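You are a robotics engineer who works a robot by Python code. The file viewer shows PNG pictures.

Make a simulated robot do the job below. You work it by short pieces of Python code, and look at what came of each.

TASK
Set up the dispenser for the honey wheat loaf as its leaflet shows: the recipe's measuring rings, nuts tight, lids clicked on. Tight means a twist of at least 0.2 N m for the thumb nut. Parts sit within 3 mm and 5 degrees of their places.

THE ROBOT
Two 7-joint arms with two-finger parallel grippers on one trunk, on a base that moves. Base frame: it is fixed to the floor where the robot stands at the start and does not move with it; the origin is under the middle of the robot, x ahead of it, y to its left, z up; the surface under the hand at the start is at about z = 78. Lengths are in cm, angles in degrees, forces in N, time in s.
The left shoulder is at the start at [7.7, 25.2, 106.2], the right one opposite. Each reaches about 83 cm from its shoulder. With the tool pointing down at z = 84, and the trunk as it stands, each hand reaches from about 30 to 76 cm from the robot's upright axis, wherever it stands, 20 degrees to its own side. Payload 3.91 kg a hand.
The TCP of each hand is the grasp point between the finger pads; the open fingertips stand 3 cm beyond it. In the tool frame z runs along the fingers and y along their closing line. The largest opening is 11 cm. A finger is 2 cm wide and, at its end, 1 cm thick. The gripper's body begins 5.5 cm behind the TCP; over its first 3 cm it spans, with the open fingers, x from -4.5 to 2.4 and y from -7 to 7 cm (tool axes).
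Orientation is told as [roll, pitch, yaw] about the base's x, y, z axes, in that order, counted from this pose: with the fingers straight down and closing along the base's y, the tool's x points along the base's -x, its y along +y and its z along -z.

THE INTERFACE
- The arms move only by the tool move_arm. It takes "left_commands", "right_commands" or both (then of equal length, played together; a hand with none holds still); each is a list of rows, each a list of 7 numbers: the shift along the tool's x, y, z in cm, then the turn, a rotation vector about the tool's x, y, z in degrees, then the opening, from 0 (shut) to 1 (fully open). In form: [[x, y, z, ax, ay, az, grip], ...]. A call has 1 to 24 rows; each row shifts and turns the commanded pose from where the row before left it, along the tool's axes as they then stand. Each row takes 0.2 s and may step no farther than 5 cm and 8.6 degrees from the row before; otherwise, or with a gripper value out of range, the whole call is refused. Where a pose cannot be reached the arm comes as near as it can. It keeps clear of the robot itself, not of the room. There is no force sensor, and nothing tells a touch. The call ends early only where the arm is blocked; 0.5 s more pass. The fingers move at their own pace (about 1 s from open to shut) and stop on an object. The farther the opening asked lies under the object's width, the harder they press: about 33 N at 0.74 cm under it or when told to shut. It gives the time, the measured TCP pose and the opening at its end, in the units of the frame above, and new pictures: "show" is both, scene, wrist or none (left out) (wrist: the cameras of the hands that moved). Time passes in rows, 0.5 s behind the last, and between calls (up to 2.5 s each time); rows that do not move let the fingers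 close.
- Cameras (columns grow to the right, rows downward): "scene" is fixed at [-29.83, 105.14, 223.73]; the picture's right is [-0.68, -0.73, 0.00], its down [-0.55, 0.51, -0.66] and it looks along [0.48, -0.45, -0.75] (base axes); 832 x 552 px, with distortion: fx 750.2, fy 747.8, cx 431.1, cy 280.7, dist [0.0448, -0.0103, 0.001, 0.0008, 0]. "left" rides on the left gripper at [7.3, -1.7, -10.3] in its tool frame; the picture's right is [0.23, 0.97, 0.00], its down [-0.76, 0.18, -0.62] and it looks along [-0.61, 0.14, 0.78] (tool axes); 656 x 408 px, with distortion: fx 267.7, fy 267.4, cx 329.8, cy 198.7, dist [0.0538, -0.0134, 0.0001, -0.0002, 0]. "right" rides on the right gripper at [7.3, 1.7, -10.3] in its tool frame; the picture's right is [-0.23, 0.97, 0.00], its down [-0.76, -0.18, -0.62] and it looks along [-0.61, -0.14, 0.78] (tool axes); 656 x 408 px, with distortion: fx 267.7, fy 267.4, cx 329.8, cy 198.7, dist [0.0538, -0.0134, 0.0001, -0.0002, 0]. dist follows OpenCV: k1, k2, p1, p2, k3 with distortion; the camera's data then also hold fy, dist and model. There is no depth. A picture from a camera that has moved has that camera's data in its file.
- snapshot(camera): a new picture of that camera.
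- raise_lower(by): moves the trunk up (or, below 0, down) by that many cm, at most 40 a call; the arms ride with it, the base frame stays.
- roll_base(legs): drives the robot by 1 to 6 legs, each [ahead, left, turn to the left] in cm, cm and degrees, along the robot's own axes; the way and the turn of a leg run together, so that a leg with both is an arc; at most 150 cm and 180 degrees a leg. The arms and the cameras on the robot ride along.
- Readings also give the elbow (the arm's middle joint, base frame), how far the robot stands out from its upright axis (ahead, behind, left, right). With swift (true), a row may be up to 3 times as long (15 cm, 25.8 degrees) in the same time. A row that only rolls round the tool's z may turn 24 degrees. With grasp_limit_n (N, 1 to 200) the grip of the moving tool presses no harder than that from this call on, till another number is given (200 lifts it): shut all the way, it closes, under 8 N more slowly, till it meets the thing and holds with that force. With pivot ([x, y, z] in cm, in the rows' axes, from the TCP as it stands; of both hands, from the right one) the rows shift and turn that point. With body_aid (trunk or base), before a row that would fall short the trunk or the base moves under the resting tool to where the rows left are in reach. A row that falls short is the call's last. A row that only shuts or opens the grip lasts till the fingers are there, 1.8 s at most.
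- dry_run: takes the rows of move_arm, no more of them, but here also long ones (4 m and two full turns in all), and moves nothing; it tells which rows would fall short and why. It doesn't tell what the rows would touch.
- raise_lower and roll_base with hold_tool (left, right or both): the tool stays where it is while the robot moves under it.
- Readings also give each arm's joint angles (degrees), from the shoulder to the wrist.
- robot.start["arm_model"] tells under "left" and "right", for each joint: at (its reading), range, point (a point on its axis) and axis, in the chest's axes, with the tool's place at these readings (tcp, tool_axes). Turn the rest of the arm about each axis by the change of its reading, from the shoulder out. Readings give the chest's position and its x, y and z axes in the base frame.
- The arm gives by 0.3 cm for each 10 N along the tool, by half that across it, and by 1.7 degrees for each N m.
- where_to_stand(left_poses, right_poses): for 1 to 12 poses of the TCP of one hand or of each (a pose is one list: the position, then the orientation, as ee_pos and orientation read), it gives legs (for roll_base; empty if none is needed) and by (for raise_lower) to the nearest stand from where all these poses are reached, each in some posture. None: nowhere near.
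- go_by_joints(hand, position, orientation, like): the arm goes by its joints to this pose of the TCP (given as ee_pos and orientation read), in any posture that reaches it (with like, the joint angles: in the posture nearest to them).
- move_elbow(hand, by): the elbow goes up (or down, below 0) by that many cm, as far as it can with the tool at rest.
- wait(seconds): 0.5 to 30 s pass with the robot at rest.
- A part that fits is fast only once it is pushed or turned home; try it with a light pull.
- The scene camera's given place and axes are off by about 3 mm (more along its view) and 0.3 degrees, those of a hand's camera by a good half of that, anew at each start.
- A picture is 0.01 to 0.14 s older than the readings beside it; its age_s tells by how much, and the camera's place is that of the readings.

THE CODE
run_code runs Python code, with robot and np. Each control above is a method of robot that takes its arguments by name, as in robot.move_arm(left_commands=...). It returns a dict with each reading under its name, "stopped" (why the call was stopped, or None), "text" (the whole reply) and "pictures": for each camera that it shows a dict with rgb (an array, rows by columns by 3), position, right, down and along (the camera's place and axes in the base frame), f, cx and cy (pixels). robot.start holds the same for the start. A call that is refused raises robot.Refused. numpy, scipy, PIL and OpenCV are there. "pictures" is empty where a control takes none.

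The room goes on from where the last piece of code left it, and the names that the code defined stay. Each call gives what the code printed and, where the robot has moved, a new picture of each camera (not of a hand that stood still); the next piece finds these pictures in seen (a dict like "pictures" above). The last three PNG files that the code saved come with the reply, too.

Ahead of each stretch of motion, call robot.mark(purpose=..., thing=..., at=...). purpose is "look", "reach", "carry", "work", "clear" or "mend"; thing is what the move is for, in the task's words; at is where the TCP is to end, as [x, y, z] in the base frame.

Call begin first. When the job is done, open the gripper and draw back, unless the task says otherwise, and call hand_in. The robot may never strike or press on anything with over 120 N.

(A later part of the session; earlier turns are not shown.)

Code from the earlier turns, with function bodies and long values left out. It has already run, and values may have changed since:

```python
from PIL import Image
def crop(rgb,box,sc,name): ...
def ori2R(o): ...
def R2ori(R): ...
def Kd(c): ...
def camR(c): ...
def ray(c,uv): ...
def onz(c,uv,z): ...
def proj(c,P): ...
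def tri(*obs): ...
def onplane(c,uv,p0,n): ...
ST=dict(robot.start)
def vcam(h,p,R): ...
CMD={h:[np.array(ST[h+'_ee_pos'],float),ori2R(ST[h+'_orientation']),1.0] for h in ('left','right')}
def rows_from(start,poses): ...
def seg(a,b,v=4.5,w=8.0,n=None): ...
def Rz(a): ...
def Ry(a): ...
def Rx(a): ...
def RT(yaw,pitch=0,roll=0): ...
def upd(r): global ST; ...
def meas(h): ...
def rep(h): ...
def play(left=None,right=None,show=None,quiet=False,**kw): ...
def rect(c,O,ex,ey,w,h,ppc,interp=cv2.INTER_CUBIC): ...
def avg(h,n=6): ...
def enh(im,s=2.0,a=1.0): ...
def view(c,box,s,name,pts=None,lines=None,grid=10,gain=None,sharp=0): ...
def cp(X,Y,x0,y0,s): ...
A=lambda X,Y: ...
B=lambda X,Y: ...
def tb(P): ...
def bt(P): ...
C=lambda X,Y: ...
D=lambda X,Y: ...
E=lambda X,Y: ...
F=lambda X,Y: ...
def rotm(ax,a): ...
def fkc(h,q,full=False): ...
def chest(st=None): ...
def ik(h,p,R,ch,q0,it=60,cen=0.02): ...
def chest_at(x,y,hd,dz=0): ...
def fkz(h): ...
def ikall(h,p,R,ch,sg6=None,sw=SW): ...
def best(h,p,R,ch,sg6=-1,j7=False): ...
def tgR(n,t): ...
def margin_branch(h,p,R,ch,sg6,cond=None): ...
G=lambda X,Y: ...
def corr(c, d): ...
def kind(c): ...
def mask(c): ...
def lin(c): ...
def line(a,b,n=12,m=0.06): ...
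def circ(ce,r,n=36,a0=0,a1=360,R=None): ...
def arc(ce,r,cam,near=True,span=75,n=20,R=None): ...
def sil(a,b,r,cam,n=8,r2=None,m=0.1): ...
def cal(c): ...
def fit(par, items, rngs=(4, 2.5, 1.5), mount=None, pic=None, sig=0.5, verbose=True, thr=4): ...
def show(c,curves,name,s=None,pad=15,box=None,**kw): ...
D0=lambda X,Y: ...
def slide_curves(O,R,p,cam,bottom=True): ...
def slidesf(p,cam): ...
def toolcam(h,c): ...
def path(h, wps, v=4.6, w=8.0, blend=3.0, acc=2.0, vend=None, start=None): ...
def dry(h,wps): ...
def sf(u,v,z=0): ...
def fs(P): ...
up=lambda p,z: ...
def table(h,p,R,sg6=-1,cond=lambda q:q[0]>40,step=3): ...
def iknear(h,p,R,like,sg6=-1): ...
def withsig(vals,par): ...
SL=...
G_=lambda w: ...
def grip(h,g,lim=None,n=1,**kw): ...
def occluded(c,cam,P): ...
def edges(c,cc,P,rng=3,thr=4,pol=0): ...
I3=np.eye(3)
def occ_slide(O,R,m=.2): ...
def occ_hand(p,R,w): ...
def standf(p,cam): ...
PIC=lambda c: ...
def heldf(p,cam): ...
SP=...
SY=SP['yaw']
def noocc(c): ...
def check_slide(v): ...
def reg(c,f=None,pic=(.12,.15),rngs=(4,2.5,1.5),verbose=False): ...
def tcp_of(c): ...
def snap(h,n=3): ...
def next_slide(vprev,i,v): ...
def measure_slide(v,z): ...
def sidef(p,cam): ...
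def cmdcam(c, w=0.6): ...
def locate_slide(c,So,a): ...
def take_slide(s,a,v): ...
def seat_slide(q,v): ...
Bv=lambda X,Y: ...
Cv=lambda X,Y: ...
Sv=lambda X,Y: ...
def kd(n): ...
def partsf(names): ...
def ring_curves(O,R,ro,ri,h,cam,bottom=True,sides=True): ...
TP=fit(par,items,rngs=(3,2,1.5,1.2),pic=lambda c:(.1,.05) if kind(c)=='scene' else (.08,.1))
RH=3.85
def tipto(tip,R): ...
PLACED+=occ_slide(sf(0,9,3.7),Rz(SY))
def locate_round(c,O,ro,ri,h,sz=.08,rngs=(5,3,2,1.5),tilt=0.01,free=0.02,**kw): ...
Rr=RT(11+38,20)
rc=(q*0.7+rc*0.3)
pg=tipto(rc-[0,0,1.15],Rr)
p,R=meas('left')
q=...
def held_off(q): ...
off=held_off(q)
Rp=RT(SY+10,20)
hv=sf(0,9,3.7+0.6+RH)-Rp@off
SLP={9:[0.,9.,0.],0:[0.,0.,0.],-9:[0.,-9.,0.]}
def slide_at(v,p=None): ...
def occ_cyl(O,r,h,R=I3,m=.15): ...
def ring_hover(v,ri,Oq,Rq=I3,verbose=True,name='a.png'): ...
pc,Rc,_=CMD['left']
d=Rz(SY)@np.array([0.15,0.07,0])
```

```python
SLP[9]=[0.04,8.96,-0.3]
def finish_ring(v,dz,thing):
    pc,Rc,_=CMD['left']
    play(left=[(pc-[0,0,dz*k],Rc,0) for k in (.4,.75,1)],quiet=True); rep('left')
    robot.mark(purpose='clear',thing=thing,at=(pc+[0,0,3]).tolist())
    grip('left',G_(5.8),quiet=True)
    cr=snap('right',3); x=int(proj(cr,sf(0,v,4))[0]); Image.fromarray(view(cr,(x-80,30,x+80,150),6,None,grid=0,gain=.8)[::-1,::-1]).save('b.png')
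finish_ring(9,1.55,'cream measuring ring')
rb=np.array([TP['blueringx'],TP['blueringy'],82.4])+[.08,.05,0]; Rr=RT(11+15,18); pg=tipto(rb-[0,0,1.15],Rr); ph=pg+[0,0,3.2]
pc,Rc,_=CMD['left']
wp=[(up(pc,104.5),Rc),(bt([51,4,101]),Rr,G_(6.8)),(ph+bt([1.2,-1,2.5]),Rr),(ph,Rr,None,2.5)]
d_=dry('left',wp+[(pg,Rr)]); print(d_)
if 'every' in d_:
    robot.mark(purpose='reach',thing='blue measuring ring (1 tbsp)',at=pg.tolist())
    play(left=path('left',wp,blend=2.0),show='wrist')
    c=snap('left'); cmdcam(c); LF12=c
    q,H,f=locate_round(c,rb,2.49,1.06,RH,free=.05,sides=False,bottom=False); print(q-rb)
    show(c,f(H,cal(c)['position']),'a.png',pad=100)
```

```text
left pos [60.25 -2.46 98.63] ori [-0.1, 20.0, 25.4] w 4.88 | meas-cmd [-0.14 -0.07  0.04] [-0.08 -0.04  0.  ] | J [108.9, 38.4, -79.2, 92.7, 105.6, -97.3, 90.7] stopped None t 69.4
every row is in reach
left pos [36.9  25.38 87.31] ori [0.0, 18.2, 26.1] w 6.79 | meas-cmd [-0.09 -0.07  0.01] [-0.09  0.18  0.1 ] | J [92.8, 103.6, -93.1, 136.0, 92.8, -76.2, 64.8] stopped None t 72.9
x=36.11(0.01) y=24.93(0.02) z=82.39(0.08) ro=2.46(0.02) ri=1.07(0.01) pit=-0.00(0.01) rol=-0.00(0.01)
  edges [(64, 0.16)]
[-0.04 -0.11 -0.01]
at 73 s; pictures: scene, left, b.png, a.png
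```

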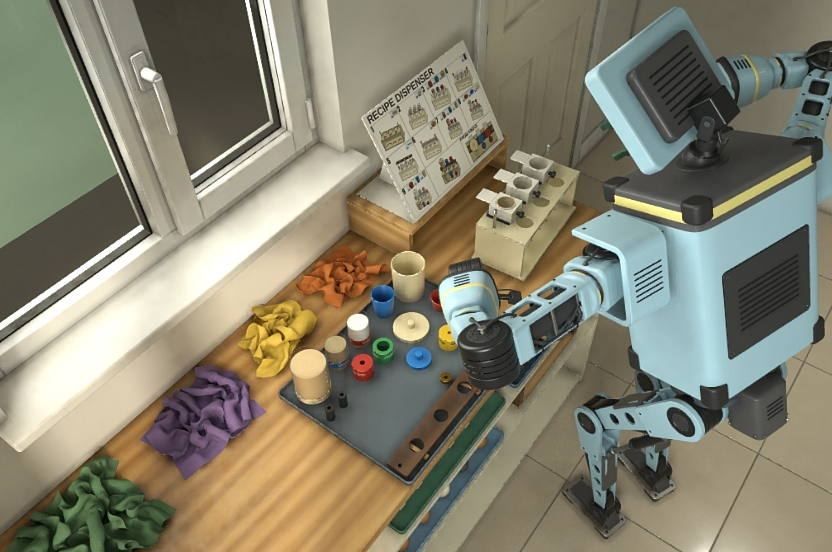

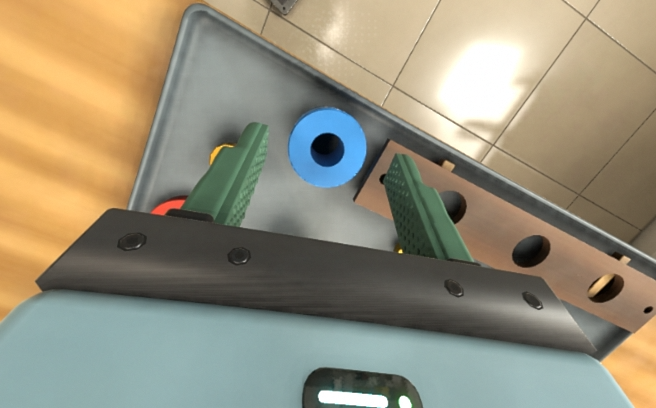

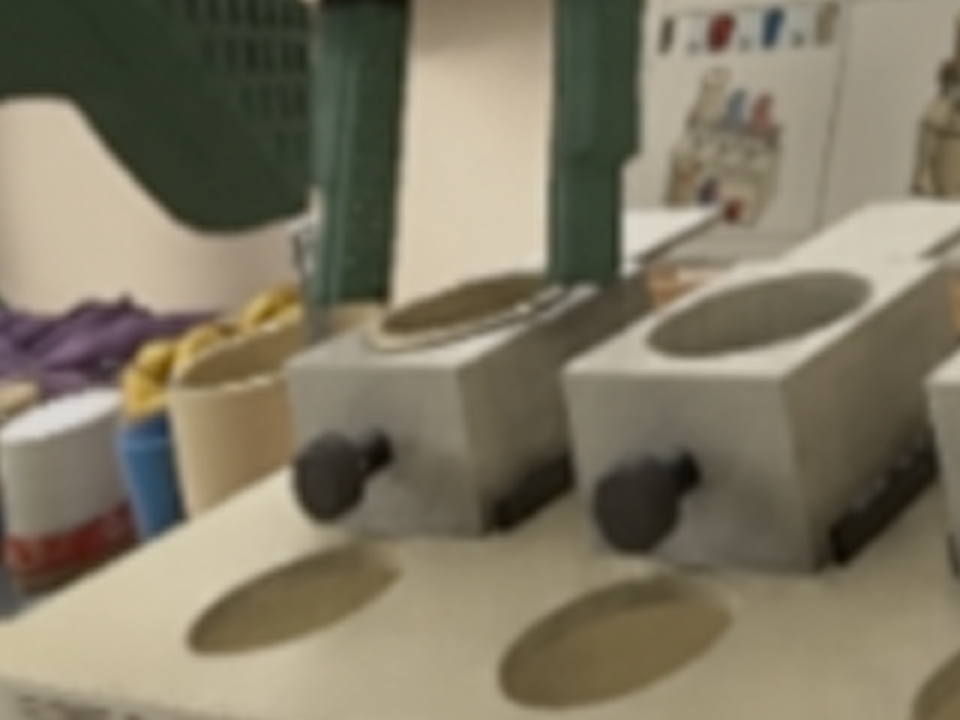

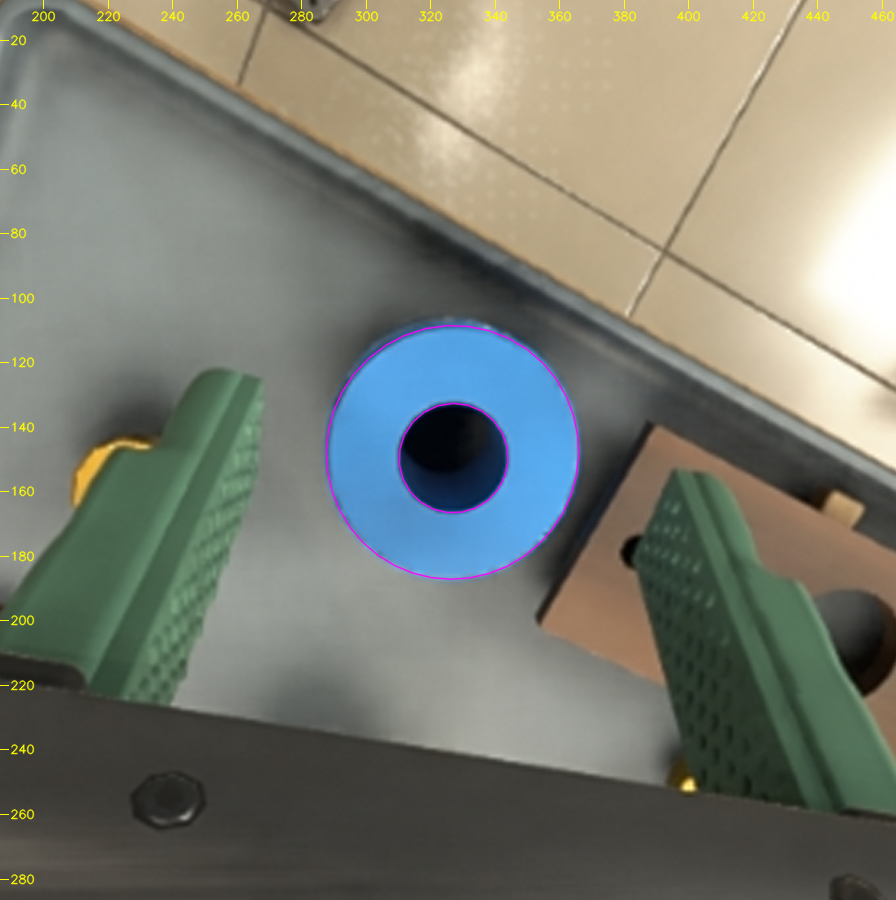

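```python
def take_ring(q,Rr,w,ri,v,Rp,via,thing):
    global off
    pg=tipto(np.r_[q[:2],82.4-1.15],Rr)
    play(left=path('left',[(pg+[0,0,1.7],Rr,G_(w),1.5),(pg,Rr,G_(w),1.0)],blend=.5,acc=.8,w=14))
    if abs(meas('left')[0][2]-pg[2])>0.3: return
    grip('left',0,lim=15)
    if not 4.6<ST['left_width']<5.1: return
    c=snap('left'); cmdcam(c,1.0)
    q2,H,f=locate_round(c,np.r_[q[:2],82.4],2.47,ri,RH,free=.05,sides=False,bottom=False); off=held_off(q2); print('off',off)
    pc=CMD['left'][0]; hv=sf(SLP[v][0]+.08,v+.08,3.7+0.6+RH)-Rp@off
    robot.mark(purpose='carry',thing=thing,at=(hv-[0,0,2.9]).tolist())
    play(left=path('left',[(pc+[0,0,via[0]],Rr,0,3)]+via[1:]+[(hv+[0,0,4.5]+bt([-.5,1,0]),Rp),(hv,Rp,0,2.0)],blend=2.0),show='wrist')
    return ring_hover(v,ri,hv+Rp@off)
Rp=RT(SY+6,18)
o=take_ring(q,Rr,6.4,1.07,0,Rp,[3.5,(bt([46,15,93]),Rr),(bt([53,0,106]),Rp)],'blue measuring ring into the middle slide')
```

```text
left pos [36.99 25.44 84.09] ori [0.1, 18.2, 26.1] w 6.37 | meas-cmd [ 0.05  0.1  -0.01] [-0.    0.22  0.07] | J [89.3, 100.5, -96.3, 133.4, 88.7, -70.8, 65.2] stopped None t 73.9
left pos [36.98 25.45 84.11] ori [0.1, 18.2, 26.1] w 4.8 | meas-cmd [0.04 0.11 0.01] [-0.    0.22  0.07] | J [89.3, 100.5, -96.3, 133.4, 88.7, -70.8, 65.2] stopped None t 75.3
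x=36.10(0.01) y=24.80(0.02) z=82.40(0.08) ro=2.47(0.02) ri=1.08(0.01) pit=0.00(0.01) rol=-0.00(0.01)
  edges [(56, 0.19)]
off [ 0.42 -0.12  1.92]
left pos [ 62.62 -11.15 101.54] ori [0.2, 17.9, 21.7] w 4.8 | meas-cmd [-0.06 -0.04  0.06] [ 0.21 -0.02  0.21] | J [113.5, 22.1, -79.7, 77.8, 104.5, -100.0, 89.1] stopped None t 79.0
u=-0.05(0.02) v=0.02(0.02) z=3.75(0.02) a=-0.51(0.29)
  edges [(27, 0.34), (58, 0.22)]
u=-0.02(0.01) v=0.06(0.01) z=8.20(0.02) ro=2.48(0.01) ri=1.08(0.01) pit=0.42(0.60) rol=0.01(0.43)
  edges [(54, 0.19), (70, 0.32)]
ring bottom - bore [-0.01  0.03  0.6 ] ring top - bore [0.02 0.03 4.45]
at 79 s; pictures: scene, left, a.png
```

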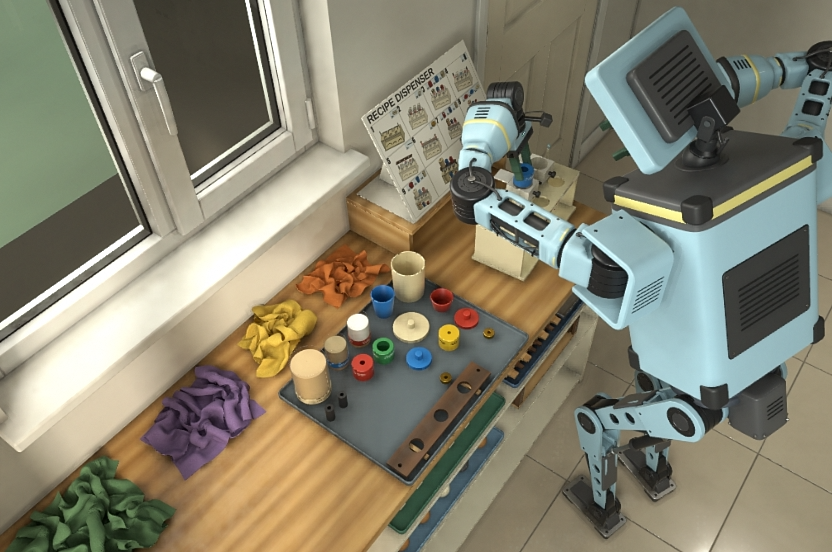

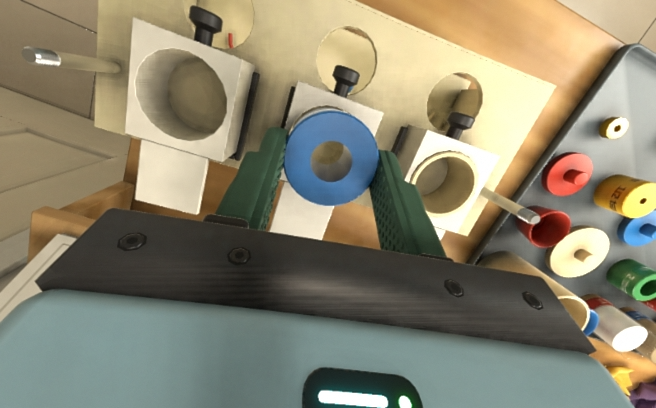

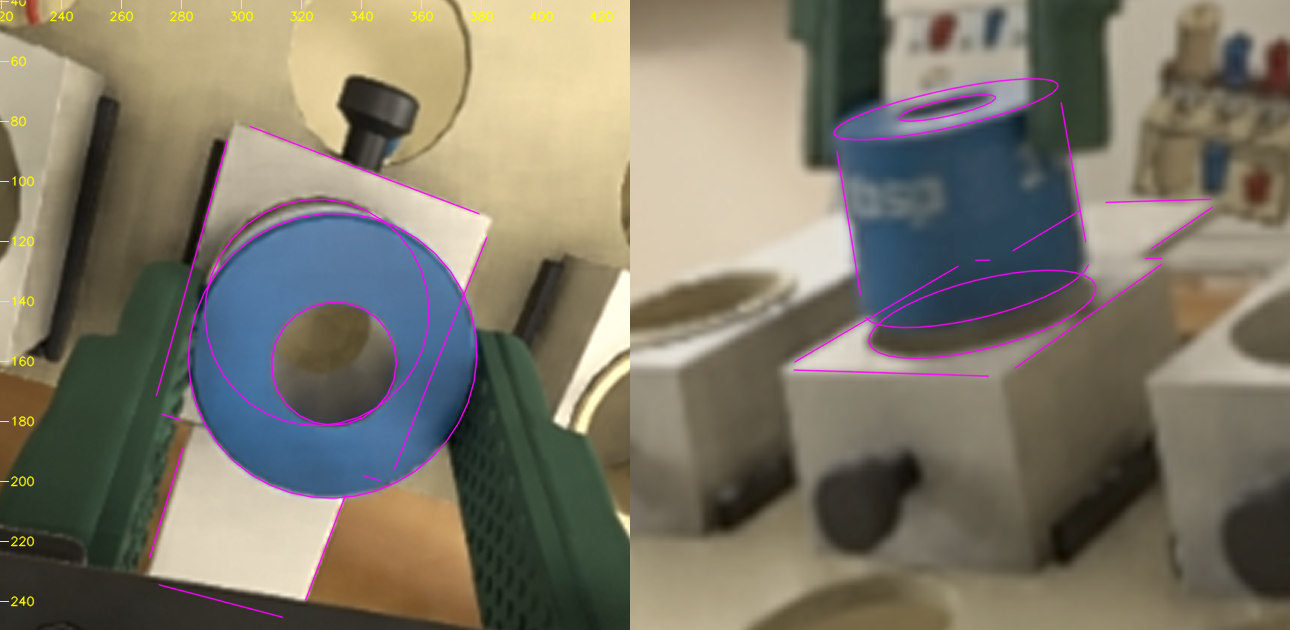

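```python
SLP[0]=[-0.05,0.02,-0.4]
def insert_ring(o,v,thing):
    pc,Rc,_=CMD['left']; e=o[2]; d=Rz(SY)@np.array([-e[0],-e[1],0]); z=e[2]
    play(left=[(pc+d-[0,0,k],Rc,0) for k in (z*.4,z*.85,z+.25,z+.65)])
    if meas('left')[0][2]-CMD['left'][0][2]>0.22: print('not in'); return False
    finish_ring(v,1.55,thing); return True
if insert_ring(o,0,'blue measuring ring'):
    rr=np.array([TP['redringx'],TP['redringy'],82.4]); Rr=RT(11+40,0); pg=tipto(rr-[0,0,1.15],Rr); ph=pg+[0,0,3.6]
    pc,Rc,_=CMD['left']
    wp=[(up(pc,104.5),Rc),(bt([56,2,103]),RT(30,5),G_(6.2)),(ph+bt([-1.5,-4,7]),Rr),(ph+[0,0,2.5],Rr),(ph,Rr,None,2.5)]
    d_=dry('left',wp+[(pg,Rr)]); print(d_)
    if 'every' in d_:
        robot.mark(purpose='reach',thing='red measuring ring (1 tsp)',at=pg.tolist())
        play(left=path('left',wp,blend=2.0),show='wrist')
        c=snap('left'); cmdcam(c); LF13=c
        q,H,f=locate_round(c,rr,2.47,.56,RH,free=.05,sides=False,bottom=False); print(q-rr)
        show(c,f(H,cal(c)['position']),'a.png',box=(100,40,560,280))
```

```text
left pos [ 62.67 -11.01 100.11] ori [0.1, 18.0, 21.7] w 4.8 | meas-cmd [-0.03  0.13 -0.13] [0.09 0.03 0.24] | J [112.2, 22.1, -80.1, 77.8, 103.5, -99.0, 88.6] stopped None t 80.1
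left pos [ 62.69 -11.24  98.68] ori [0.1, 18.0, 21.7] w 4.8 | meas-cmd [-0.01 -0.1  -0.01] [0.09 0.03 0.24] | J [110.7, 22.2, -80.5, 78.0, 102.4, -97.9, 88.2] stopped None t 81.2
every row is in reach
left pos [53.73 49.25 87.87] ori [-0.1, 0.1, 50.8] w 6.21 | meas-cmd [-0.05 -0.08  0.02] [-0.14 -0.01 -0.2 ] | J [95.1, 95.3, -87.1, 84.9, 93.6, -73.2, 49.0] stopped None t 85.8
x=54.06(0.02) y=49.34(0.04) z=82.39(0.08) ro=2.43(0.02) ri=0.61(0.01) pit=0.00(0.01) rol=-0.00(0.01)
  edges [(64, 0.16)]
[ 0.28  0.01 -0.01]
at 86 s; pictures: scene, left, b.png, a.png
```

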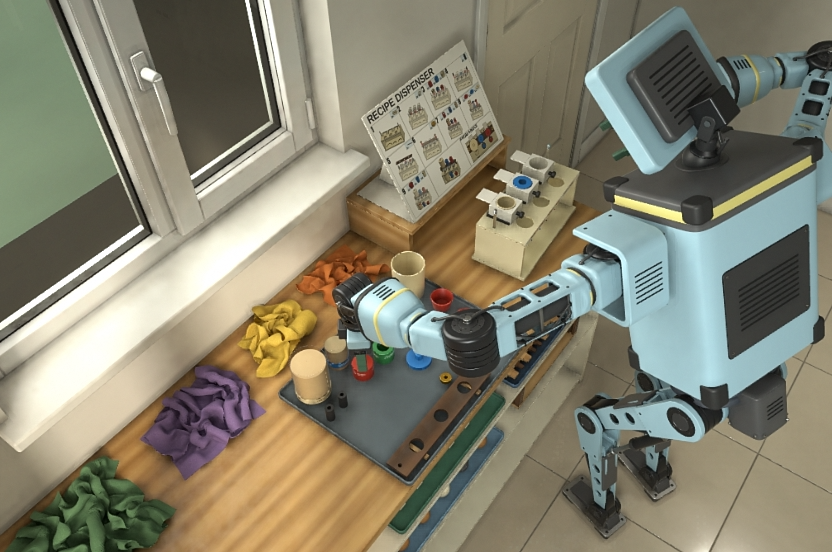

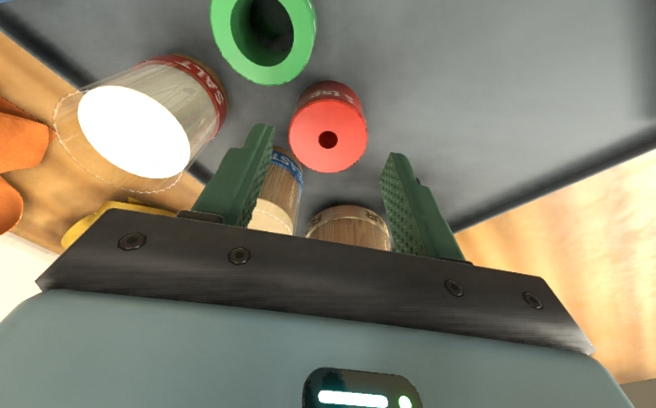

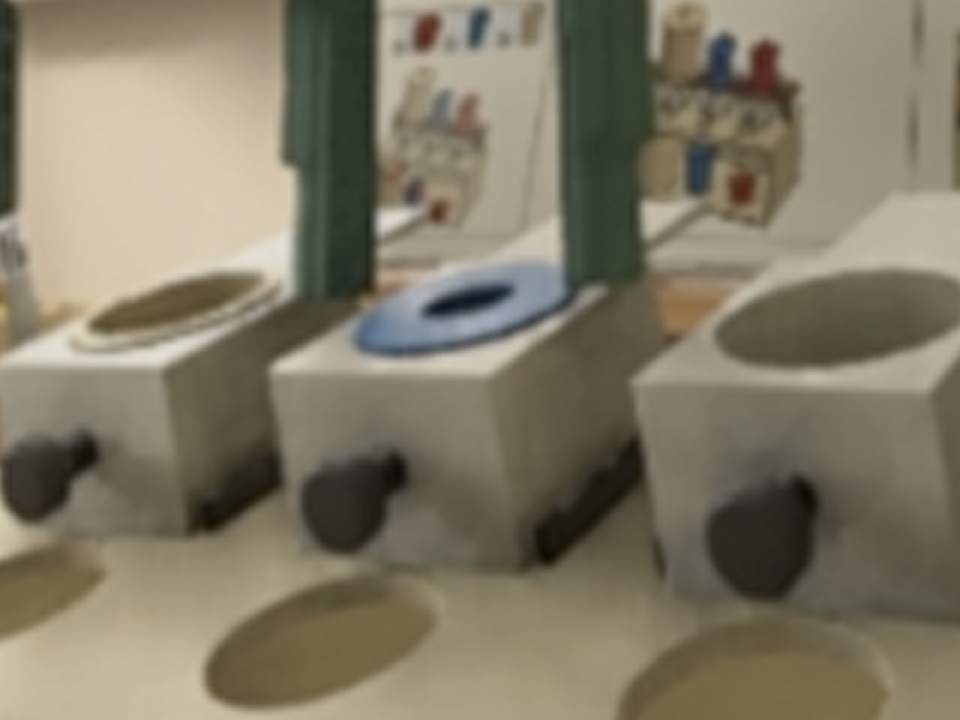

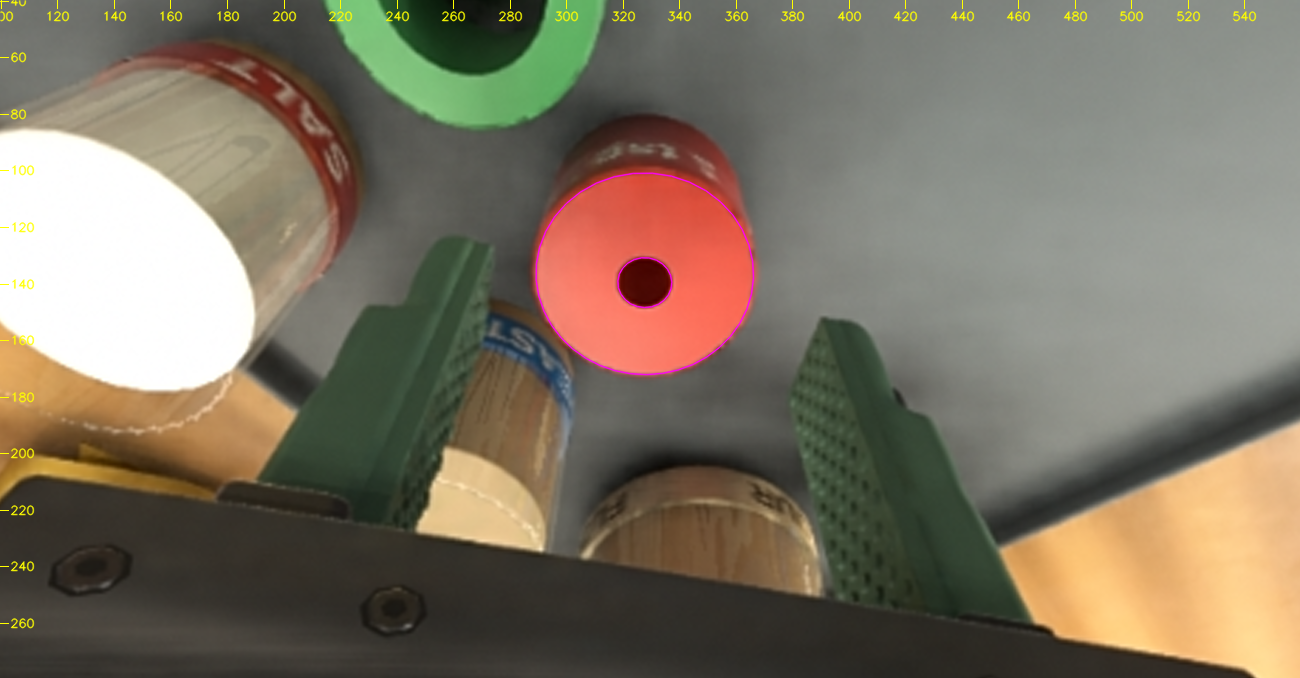

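```python
Rp=RT(SY+8,0); SLP[-9]=[-0.04,-9.05,0]
o=take_ring(q*.7+rr*.3,Rr,6.1,.6,-9,Rp,[9,(bt([58,20,100]),RT(35)),(sf(-2,13,15),Rp)],'red measuring ring into the right slide')
```

```text
left pos [53.96 49.28 84.27] ori [-0.1, 0.1, 50.8] w 6.09 | meas-cmd [-0.02 -0.06  0.02] [-0.14 -0.01 -0.2 ] | J [91.8, 92.8, -89.7, 82.3, 94.6, -67.4, 48.4] stopped None t 86.9
left pos [53.96 49.28 84.28] ori [-0.1, 0.1, 50.8] w 4.89 | meas-cmd [-0.02 -0.06  0.03] [-0.14 -0.01 -0.2 ] | J [91.8, 92.9, -89.7, 82.4, 94.6, -67.4, 48.4] stopped None t 87.9
x=54.15(0.02) y=49.24(0.04) z=82.37(0.08) ro=2.41(0.02) ri=0.61(0.01) pit=-0.00(0.01) rol=-0.00(0.01)
  edges [(57, 0.1)]
off [-0.03 -0.19  1.88]
left pos [ 64.   -20.2  101.71] ori [0.2, 0.2, 23.3] w 4.89 | meas-cmd [-0.06 -0.1   0.05] [ 0.1   0.26 -0.13] | J [119.0, 6.8, -86.2, 70.3, 92.2, -95.5, 96.1] stopped None t 92.9
u=-0.11(0.02) v=-9.02(0.02) z=3.76(0.02) a=0.11(0.37)
  edges [(38, 0.61), (57, 0.21)]
u=-0.12(0.02) v=-8.89(0.01) z=8.28(0.02) ro=2.47(0.01) ri=0.61(0.01) pit=0.48(0.48) rol=-0.02(0.38)
  edges [(58, 0.3), (78, 0.21)]
ring bottom - bore [-0.04  0.13  0.66] ring top - bore [-0.01  0.13  4.51]
at 93 s; pictures: scene, left, a.png
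```

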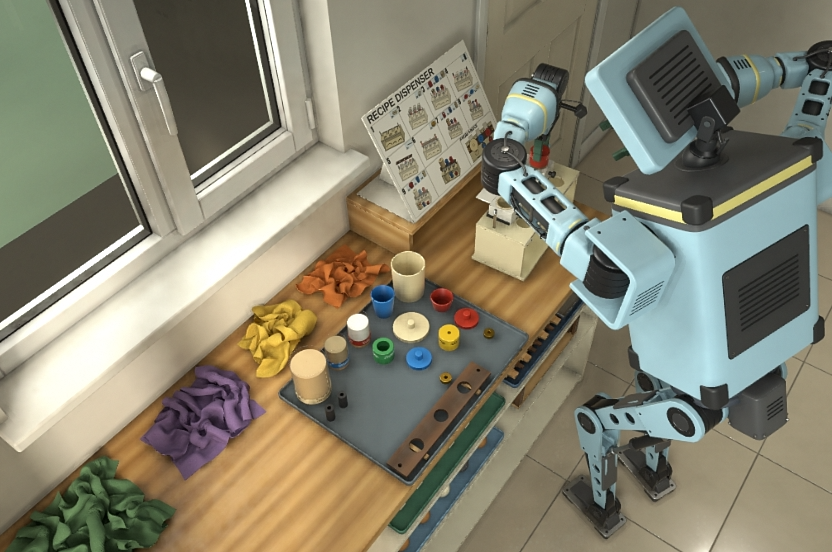

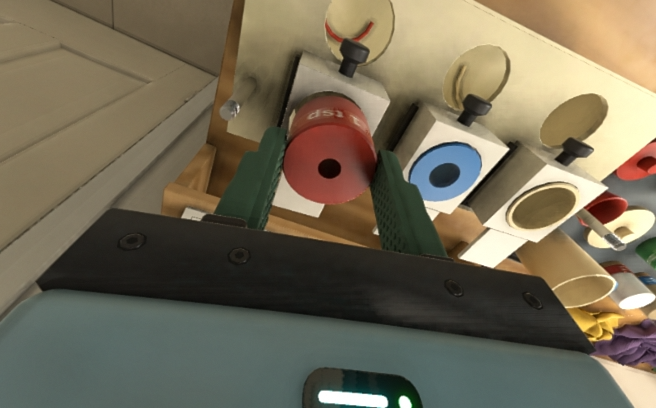

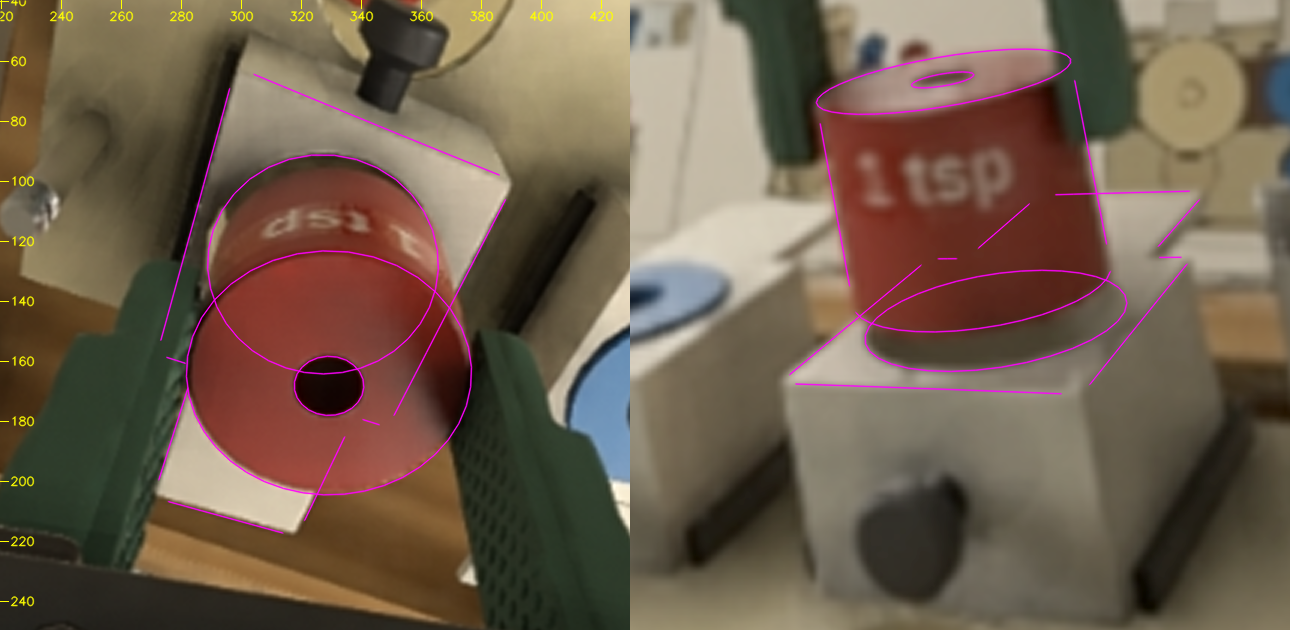

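```python
SLP[-9]=[-0.08,-9.03,0]
pc,Rc,_=CMD['left']; e=o[2]; d=Rz(SY)@np.array([-e[0]*.5,-e[1],0]); z=e[2]
play(left=[(pc+d-[0,0,k],Rc,0) for k in (z*.4,z*.85,z+.25,z+.65)])
if meas('left')[0][2]-CMD['left'][0][2]<0.22:
    pc,Rc,_=CMD['left']; du=Rz(SY)@[.08,0,0]
    play(left=[(pc-[0,0,1.7*k]+du*k,Rc,0) for k in (.4,.75,1)])
    robot.mark(purpose='clear',thing='red measuring ring',at=(pc+[0,0,3]).tolist())
    grip('left',G_(5.8),quiet=True)
    cr=snap('right',3); Image.fromarray(view(cr,(215,30,445,150),5.5,None,grid=0,gain=.8)[::-1,::-1]).save('b.png')
    SH=4.0; sa=np.array([TP['spAx'],TP['spAy'],82.5]); Rr=RT(11,-20); pg=tipto(sa-[0,0,2.0],Rr); ph=pg+[0,0,3.8]
    pc,Rc,_=CMD['left']
    wp=[(up(pc,105),Rc),(sf(-3,14,13),RT(15,-10),G_(3.2)),(ph+bt([-3,-5,6]),Rr),(ph+bt([-.5,0,2.0]),Rr),(ph,Rr,None,2.5)]
    d_=dry('left',wp+[(pg,Rr)]); print(d_)
    if 'every' in d_:
        robot.mark(purpose='reach',thing='spacer',at=pg.tolist())
        play(left=path('left',wp,blend=2.0),show='wrist')
        c=snap('left'); cmdcam(c); LF14=c
        q,H,f=locate_round(c,sa,1.0,.43,SH,free=.05); print(q-sa)
        show(c,f(H,cal(c)['position']),'a.png',box=(230,60,460,240))
```

```text
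left pos [ 64.11 -20.3  100.24] ori [0.2, 0.3, 23.3] w 4.89 | meas-cmd [-0.   -0.08 -0.1 ] [ 0.06  0.35 -0.13] | J [117.7, 6.7, -86.6, 70.3, 91.3, -94.5, 96.1] stopped None t 94.0
left pos [ 64.13 -20.2   98.61] ori [0.2, 0.2, 23.3] w 4.89 | meas-cmd [-0.06 -0.   -0.03] [ 0.1   0.26 -0.13] | J [116.1, 7.0, -87.2, 70.6, 90.0, -93.2, 96.1] stopped None t 94.9
every row is in reach
left pos [49.17 58.09 87.2 ] ori [0.0, -19.8, 10.7] w 3.15 | meas-cmd [-0.01  0.14  0.08] [-0.04  0.2  -0.3 ] | J [115.8, 110.1, -107.9, 84.8, 93.9, -52.9, -6.8] stopped None t 100.3
x=50.10(0.06) y=58.03(0.02) z=82.53(0.07) ro=0.99(0.01) ri=0.42(0.01) pit=0.00(0.01) rol=0.00(0.01)
  edges [(92, 0.11)]
[-0.09 -0.12  0.03]
at 100 s; pictures: scene, left, b.png, a.png
```

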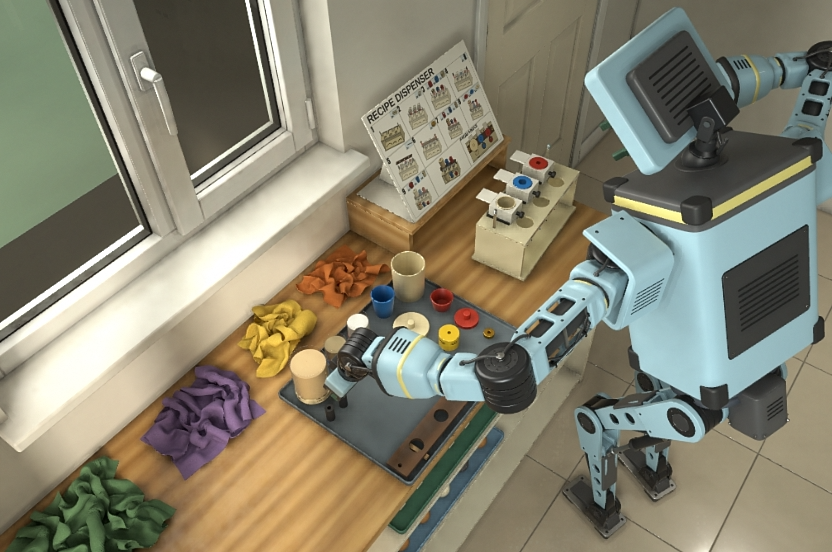

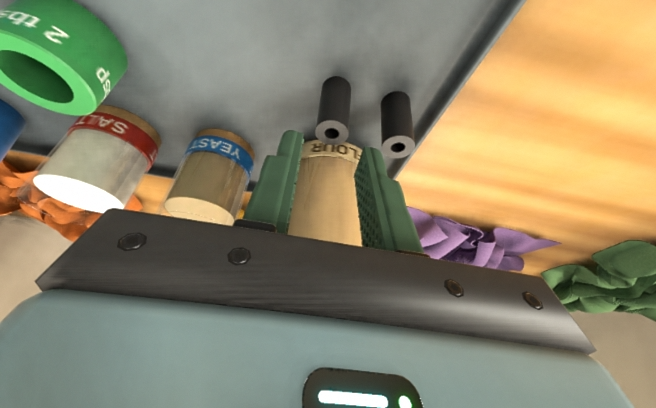

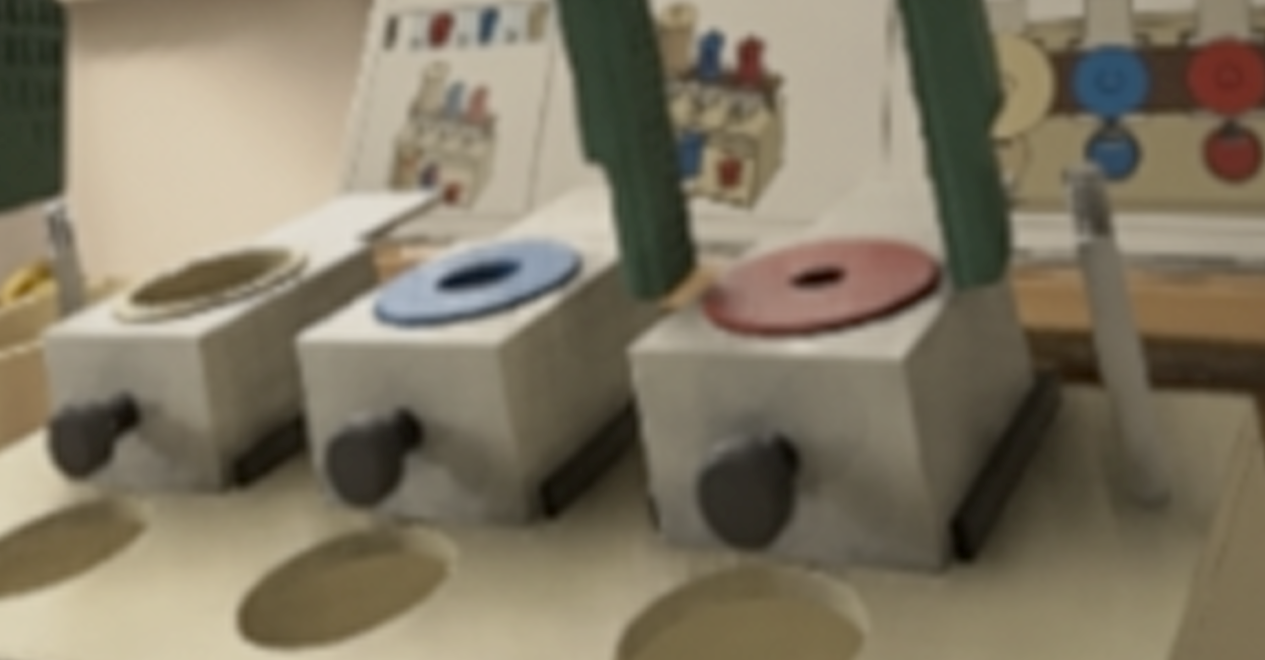

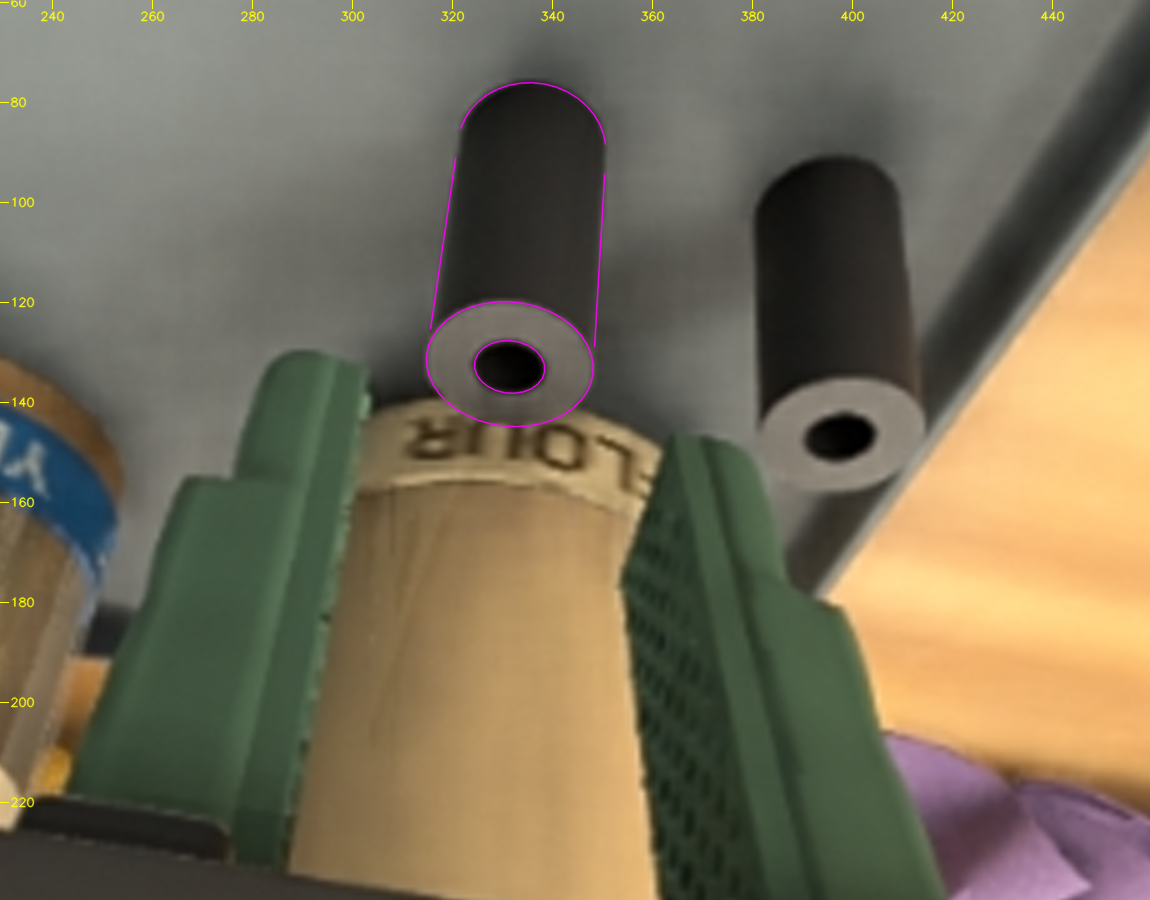

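```python
STUD=5.8; SV=SP['sv']
def take_spacer(q,Rr,v,Rp):
    global off
    fwd=Rz(11)@[1,0,0]; pg=tipto(np.r_[q[:2],82.5-2.0]+0.3*fwd,Rr)
    play(left=path('left',[(pg+[0,0,2.3],Rr,G_(3.1),1.5),(pg,Rr,G_(3.1),1.2)],blend=.5,acc=.8,w=14))
    if abs(meas('left')[0][2]-pg[2])>0.3: return
    grip('left',0,lim=15)
    if not 1.7<ST['left_width']<2.1: return
    c=snap('left'); cmdcam(c,1.0); c['occ']=occ_hand(*CMD['left'][:2],2.2)
    q2,H,f=locate_round(c,np.r_[q[:2],82.5],1.0,.43,SH,free=.02,tilt=1); off=held_off(q2); print('off',off)
    pc=CMD['left'][0]; hv=sf(0.05,v,STUD+0.7+SH)-Rp@off
    robot.mark(purpose='carry',thing='spacer onto its stud',at=(hv-[0,0,6.5]).tolist())
    play(left=path('left',[(pc+bt([-1,0,6]),Rr,0,3.5),(bt([54,30,99]),Rr),(sf(-3,20,15),Rp),(hv+[0,0,3]+bt([-.5,1.5,0]),Rp),(hv,Rp,0,2.0)],blend=2.0),show='wrist')
    return True
def studf(v,p): 
    return lambda cam:sil(sf(p['su'],p['sv'],1.0),sf(p['su'],p['sv'],4.3),p['sr'],cam,10)
def spacer_hover(v,Oq,h=SH,ro=1.0,ri=.43,zs=(1.0,4.3)):
    cl=snap('left',5); cr=snap('right',6); pc,Rc,_=CMD['left']; cmdcam(cl)
    hand=occ_hand(pc,Rc,ST['left_width']+.2); ho=occ_cyl(Oq,ro,h)+hand
    for c in (cl,cr): c['occ']=PLACED+ho
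    reg(cl,pic=(.08,.12)); reg(cr)
    fS=lambda p,cam:sil(sf(p['u'],p['v'],zs[0]),sf(p['u'],p['v'],zs[1]),p['sr'],cam,12)
    A_=fit(dict(u=(0,.04),v=(v,.04),sr=(.39,.02)),[(c,fS) for c in (cl,cr)],rngs=(2,1.5))
    rl=[dict(c,occ=hand) for c in (cl,cr)]
    def fR(p,cam):
        R=Rz(SY)@Ry(p['pit'])@Rx(p['rol']); return ring_curves(sf(p['u'],p['v'],p['z'])+R[:,2]*h,R,p['ro'],p['ri'] if cam[2]-Oq[2]>6 else 0,h,cam)
    q=fs(Oq); B_=fit(dict(u=(q[0],.3),v=(q[1],.3),z=(q[2]-h,.2),ro=(ro,.02),ri=(ri,.02),pit=(0,1.5),rol=(0,.7)),[(c,fR) for c in rl],rngs=(4,2.5,1.5))
    e=np.array([B_['u']-A_['u'],B_['v']-A_['v'],B_['z']-STUD]); print('bottom - stud top',e,'tilt',B_['pit'],B_['rol'])
    top=[circ(sf(A_['u'],A_['v'],STUD),.39,16)]
    xl,yl=proj(cal(cl),sf(0,v,STUD+1.5)).astype(int); x,y=proj(cal(cr),sf(0,v,STUD+.5)).astype(int)
    a=show(cl,top+fS(A_,cal(cl)['position'])+fR(B_,cal(cl)['position']),None,s=5,box=(xl-60,yl-70,xl+60,yl+90)); b=show(cr,top+fS(A_,cal(cr)['position'])+fR(B_,cal(cr)['position']),None,s=8,box=(x-40,y-50,x+40,y+50),grid=0,gain=.7)
    Image.fromarray(np.hstack([a[::-1,::-1],b[::-1,::-1]])).save('a.png')
    a=view(cl,(xl-60,yl-70,xl+60,yl+90),5,None,grid=0,gain=.8); b=view(cr,(x-40,y-50,x+40,y+50),8,None,grid=0,gain=.7)
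    Image.fromarray(np.hstack([a[::-1,::-1],b[::-1,::-1]])).save('b.png'); return A_,B_,e,cl,cr
Rp=RT(SY,-20)
if take_spacer(q,Rr,-SV,Rp): o=spacer_hover(-SV,CMD['left'][0]+Rp@off)
```

```text
left pos [49.42 58.01 83.41] ori [0.0, -19.8, 10.7] w 3.15 | meas-cmd [0.04 0.12 0.09] [-0.04  0.2  -0.3 ] | J [114.9, 107.1, -114.7, 82.1, 96.6, -45.5, -7.6] stopped None t 101.5
left pos [49.35 57.88 83.45] ori [0.0, -19.8, 10.7] w 1.93 | meas-cmd [-0.03 -0.01  0.13] [-0.04  0.2  -0.3 ] | J [114.8, 107.2, -114.6, 82.1, 96.7, -45.5, -7.8] stopped None t 102.7
x=50.11(0.08) y=57.83(0.03) z=82.46(0.06) ro=0.99(0.01) ri=0.42(0.01) pit=0.15(0.44) rol=0.16(0.39)
  edges [(65, 0.11)]
off [-0.37 -0.2   1.05]
left pos [ 64.92 -26.05 103.02] ori [-0.1, -20.2, 15.4] w 1.93 | meas-cmd [-0.08 -0.14  0.03] [-0.04 -0.22 -0.07] | J [121.7, -3.9, -89.4, 67.5, 76.0, -94.5, 94.8] stopped None t 107.9
u=0.00(0.04) v=-14.78(0.01) sr=0.38(0.01)
  edges [(15, 0.23), (21, 0.13)]
u=-0.04(0.04) v=-14.77(0.02) z=6.53(0.03) ro=0.99(0.01) ri=0.43(0.01) pit=0.40(0.41) rol=0.15(0.37)
  edges [(66, 0.13), (34, 0.17)]
bottom - stud top [-0.05  0.01  0.73] tilt 0.40303711521128854 0.14869154973936588
at 108 s; pictures: scene, left, a.png, b.png
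```

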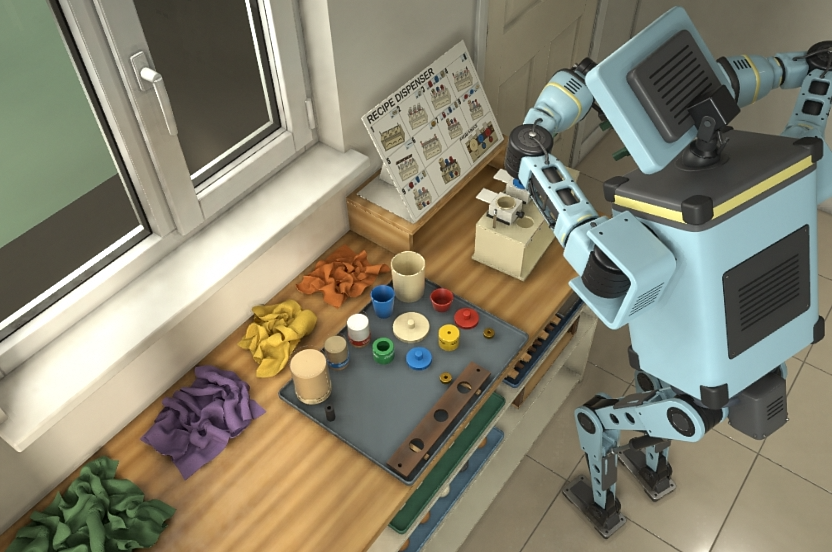

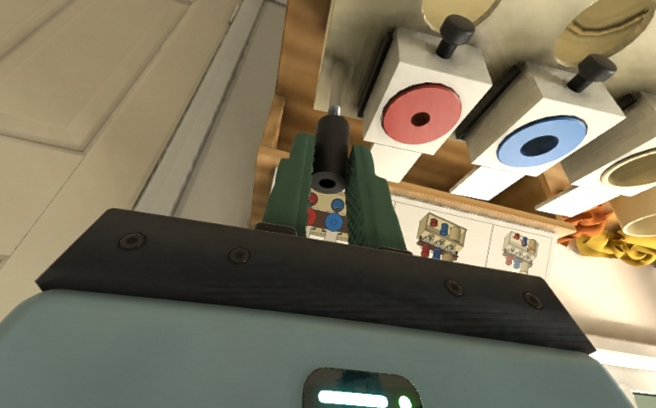

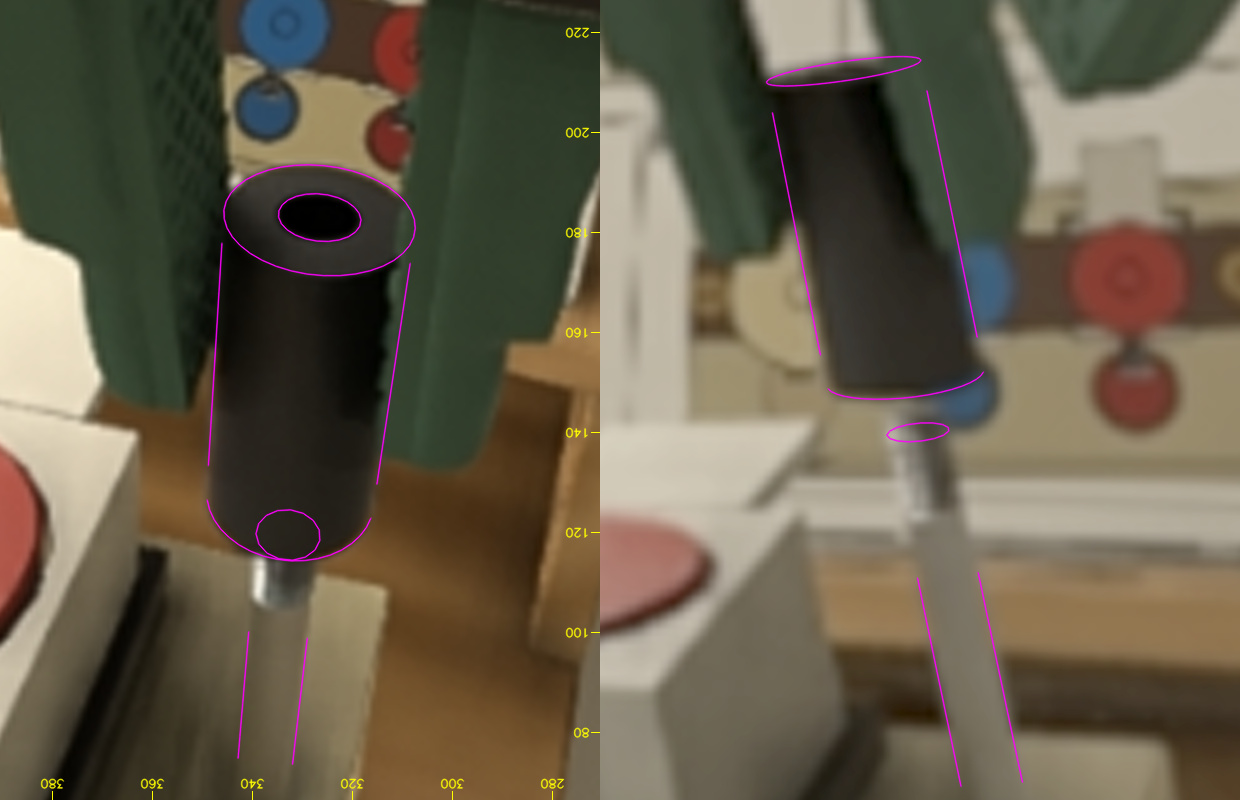

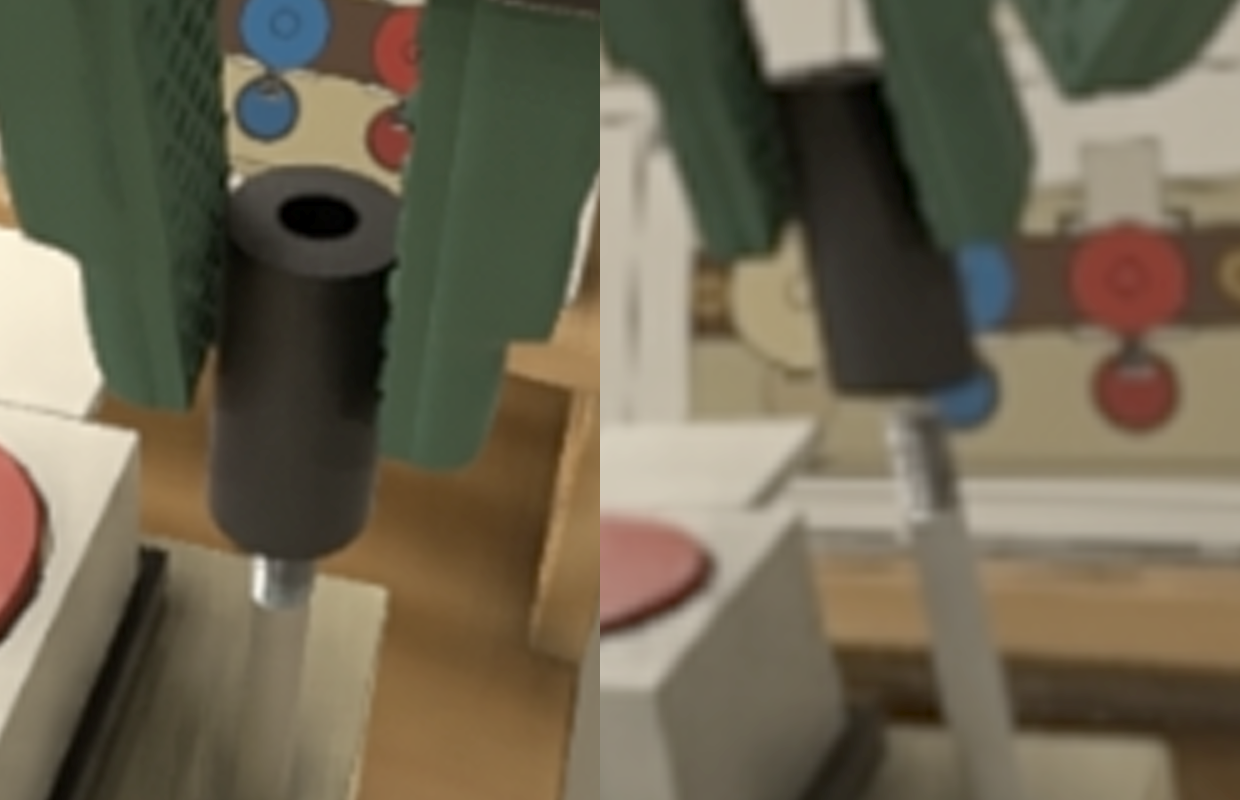

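```python
STUD=6.05
def insert_spacer(o):
    pc,Rc,_=CMD['left']; e=o[2]; d=Rz(SY)@np.array([-e[0],-e[1],0]); zb=o[1]['z']; g=zb-STUD
    play(left=[(pc+d-[0,0,k],Rc,0) for k in (g*.4,g*.9,g+.3,g+.75)])
    if meas('left')[0][2]-CMD['left'][0][2]>0.25: print('not on'); return False
    play(left=path('left',[(pc+d-[0,0,zb-0.03],Rc,0,1.5)],acc=.8),show='wrist')
    cr=snap('right',3); x,y=proj(cr,CMD['left'][0]).astype(int); Image.fromarray(view(cr,(x-60,y-70,x+60,y+50),7,None,grid=0,gain=.7)[::-1,::-1]).save('b.png')
    return True
insert_spacer(o)
```

```text
left pos [ 64.92 -26.11 101.8 ] ori [0.1, -20.0, 15.4] w 1.93 | meas-cmd [-0.13 -0.2   0.04] [0.09 0.02 0.  ] | J [120.4, -3.7, -89.9, 67.9, 75.1, -93.7, 95.2] stopped None t 109.1
left pos [ 64.85 -26.03  96.59] ori [0.0, -20.0, 15.3] w 1.93 | meas-cmd [-0.2  -0.12  0.1 ] [ 0.   -0.   -0.13] | J [115.6, -3.7, -93.4, 68.3, 72.0, -89.3, 96.9] stopped None t 110.2
at 110 s; pictures: scene, left, b.png
```

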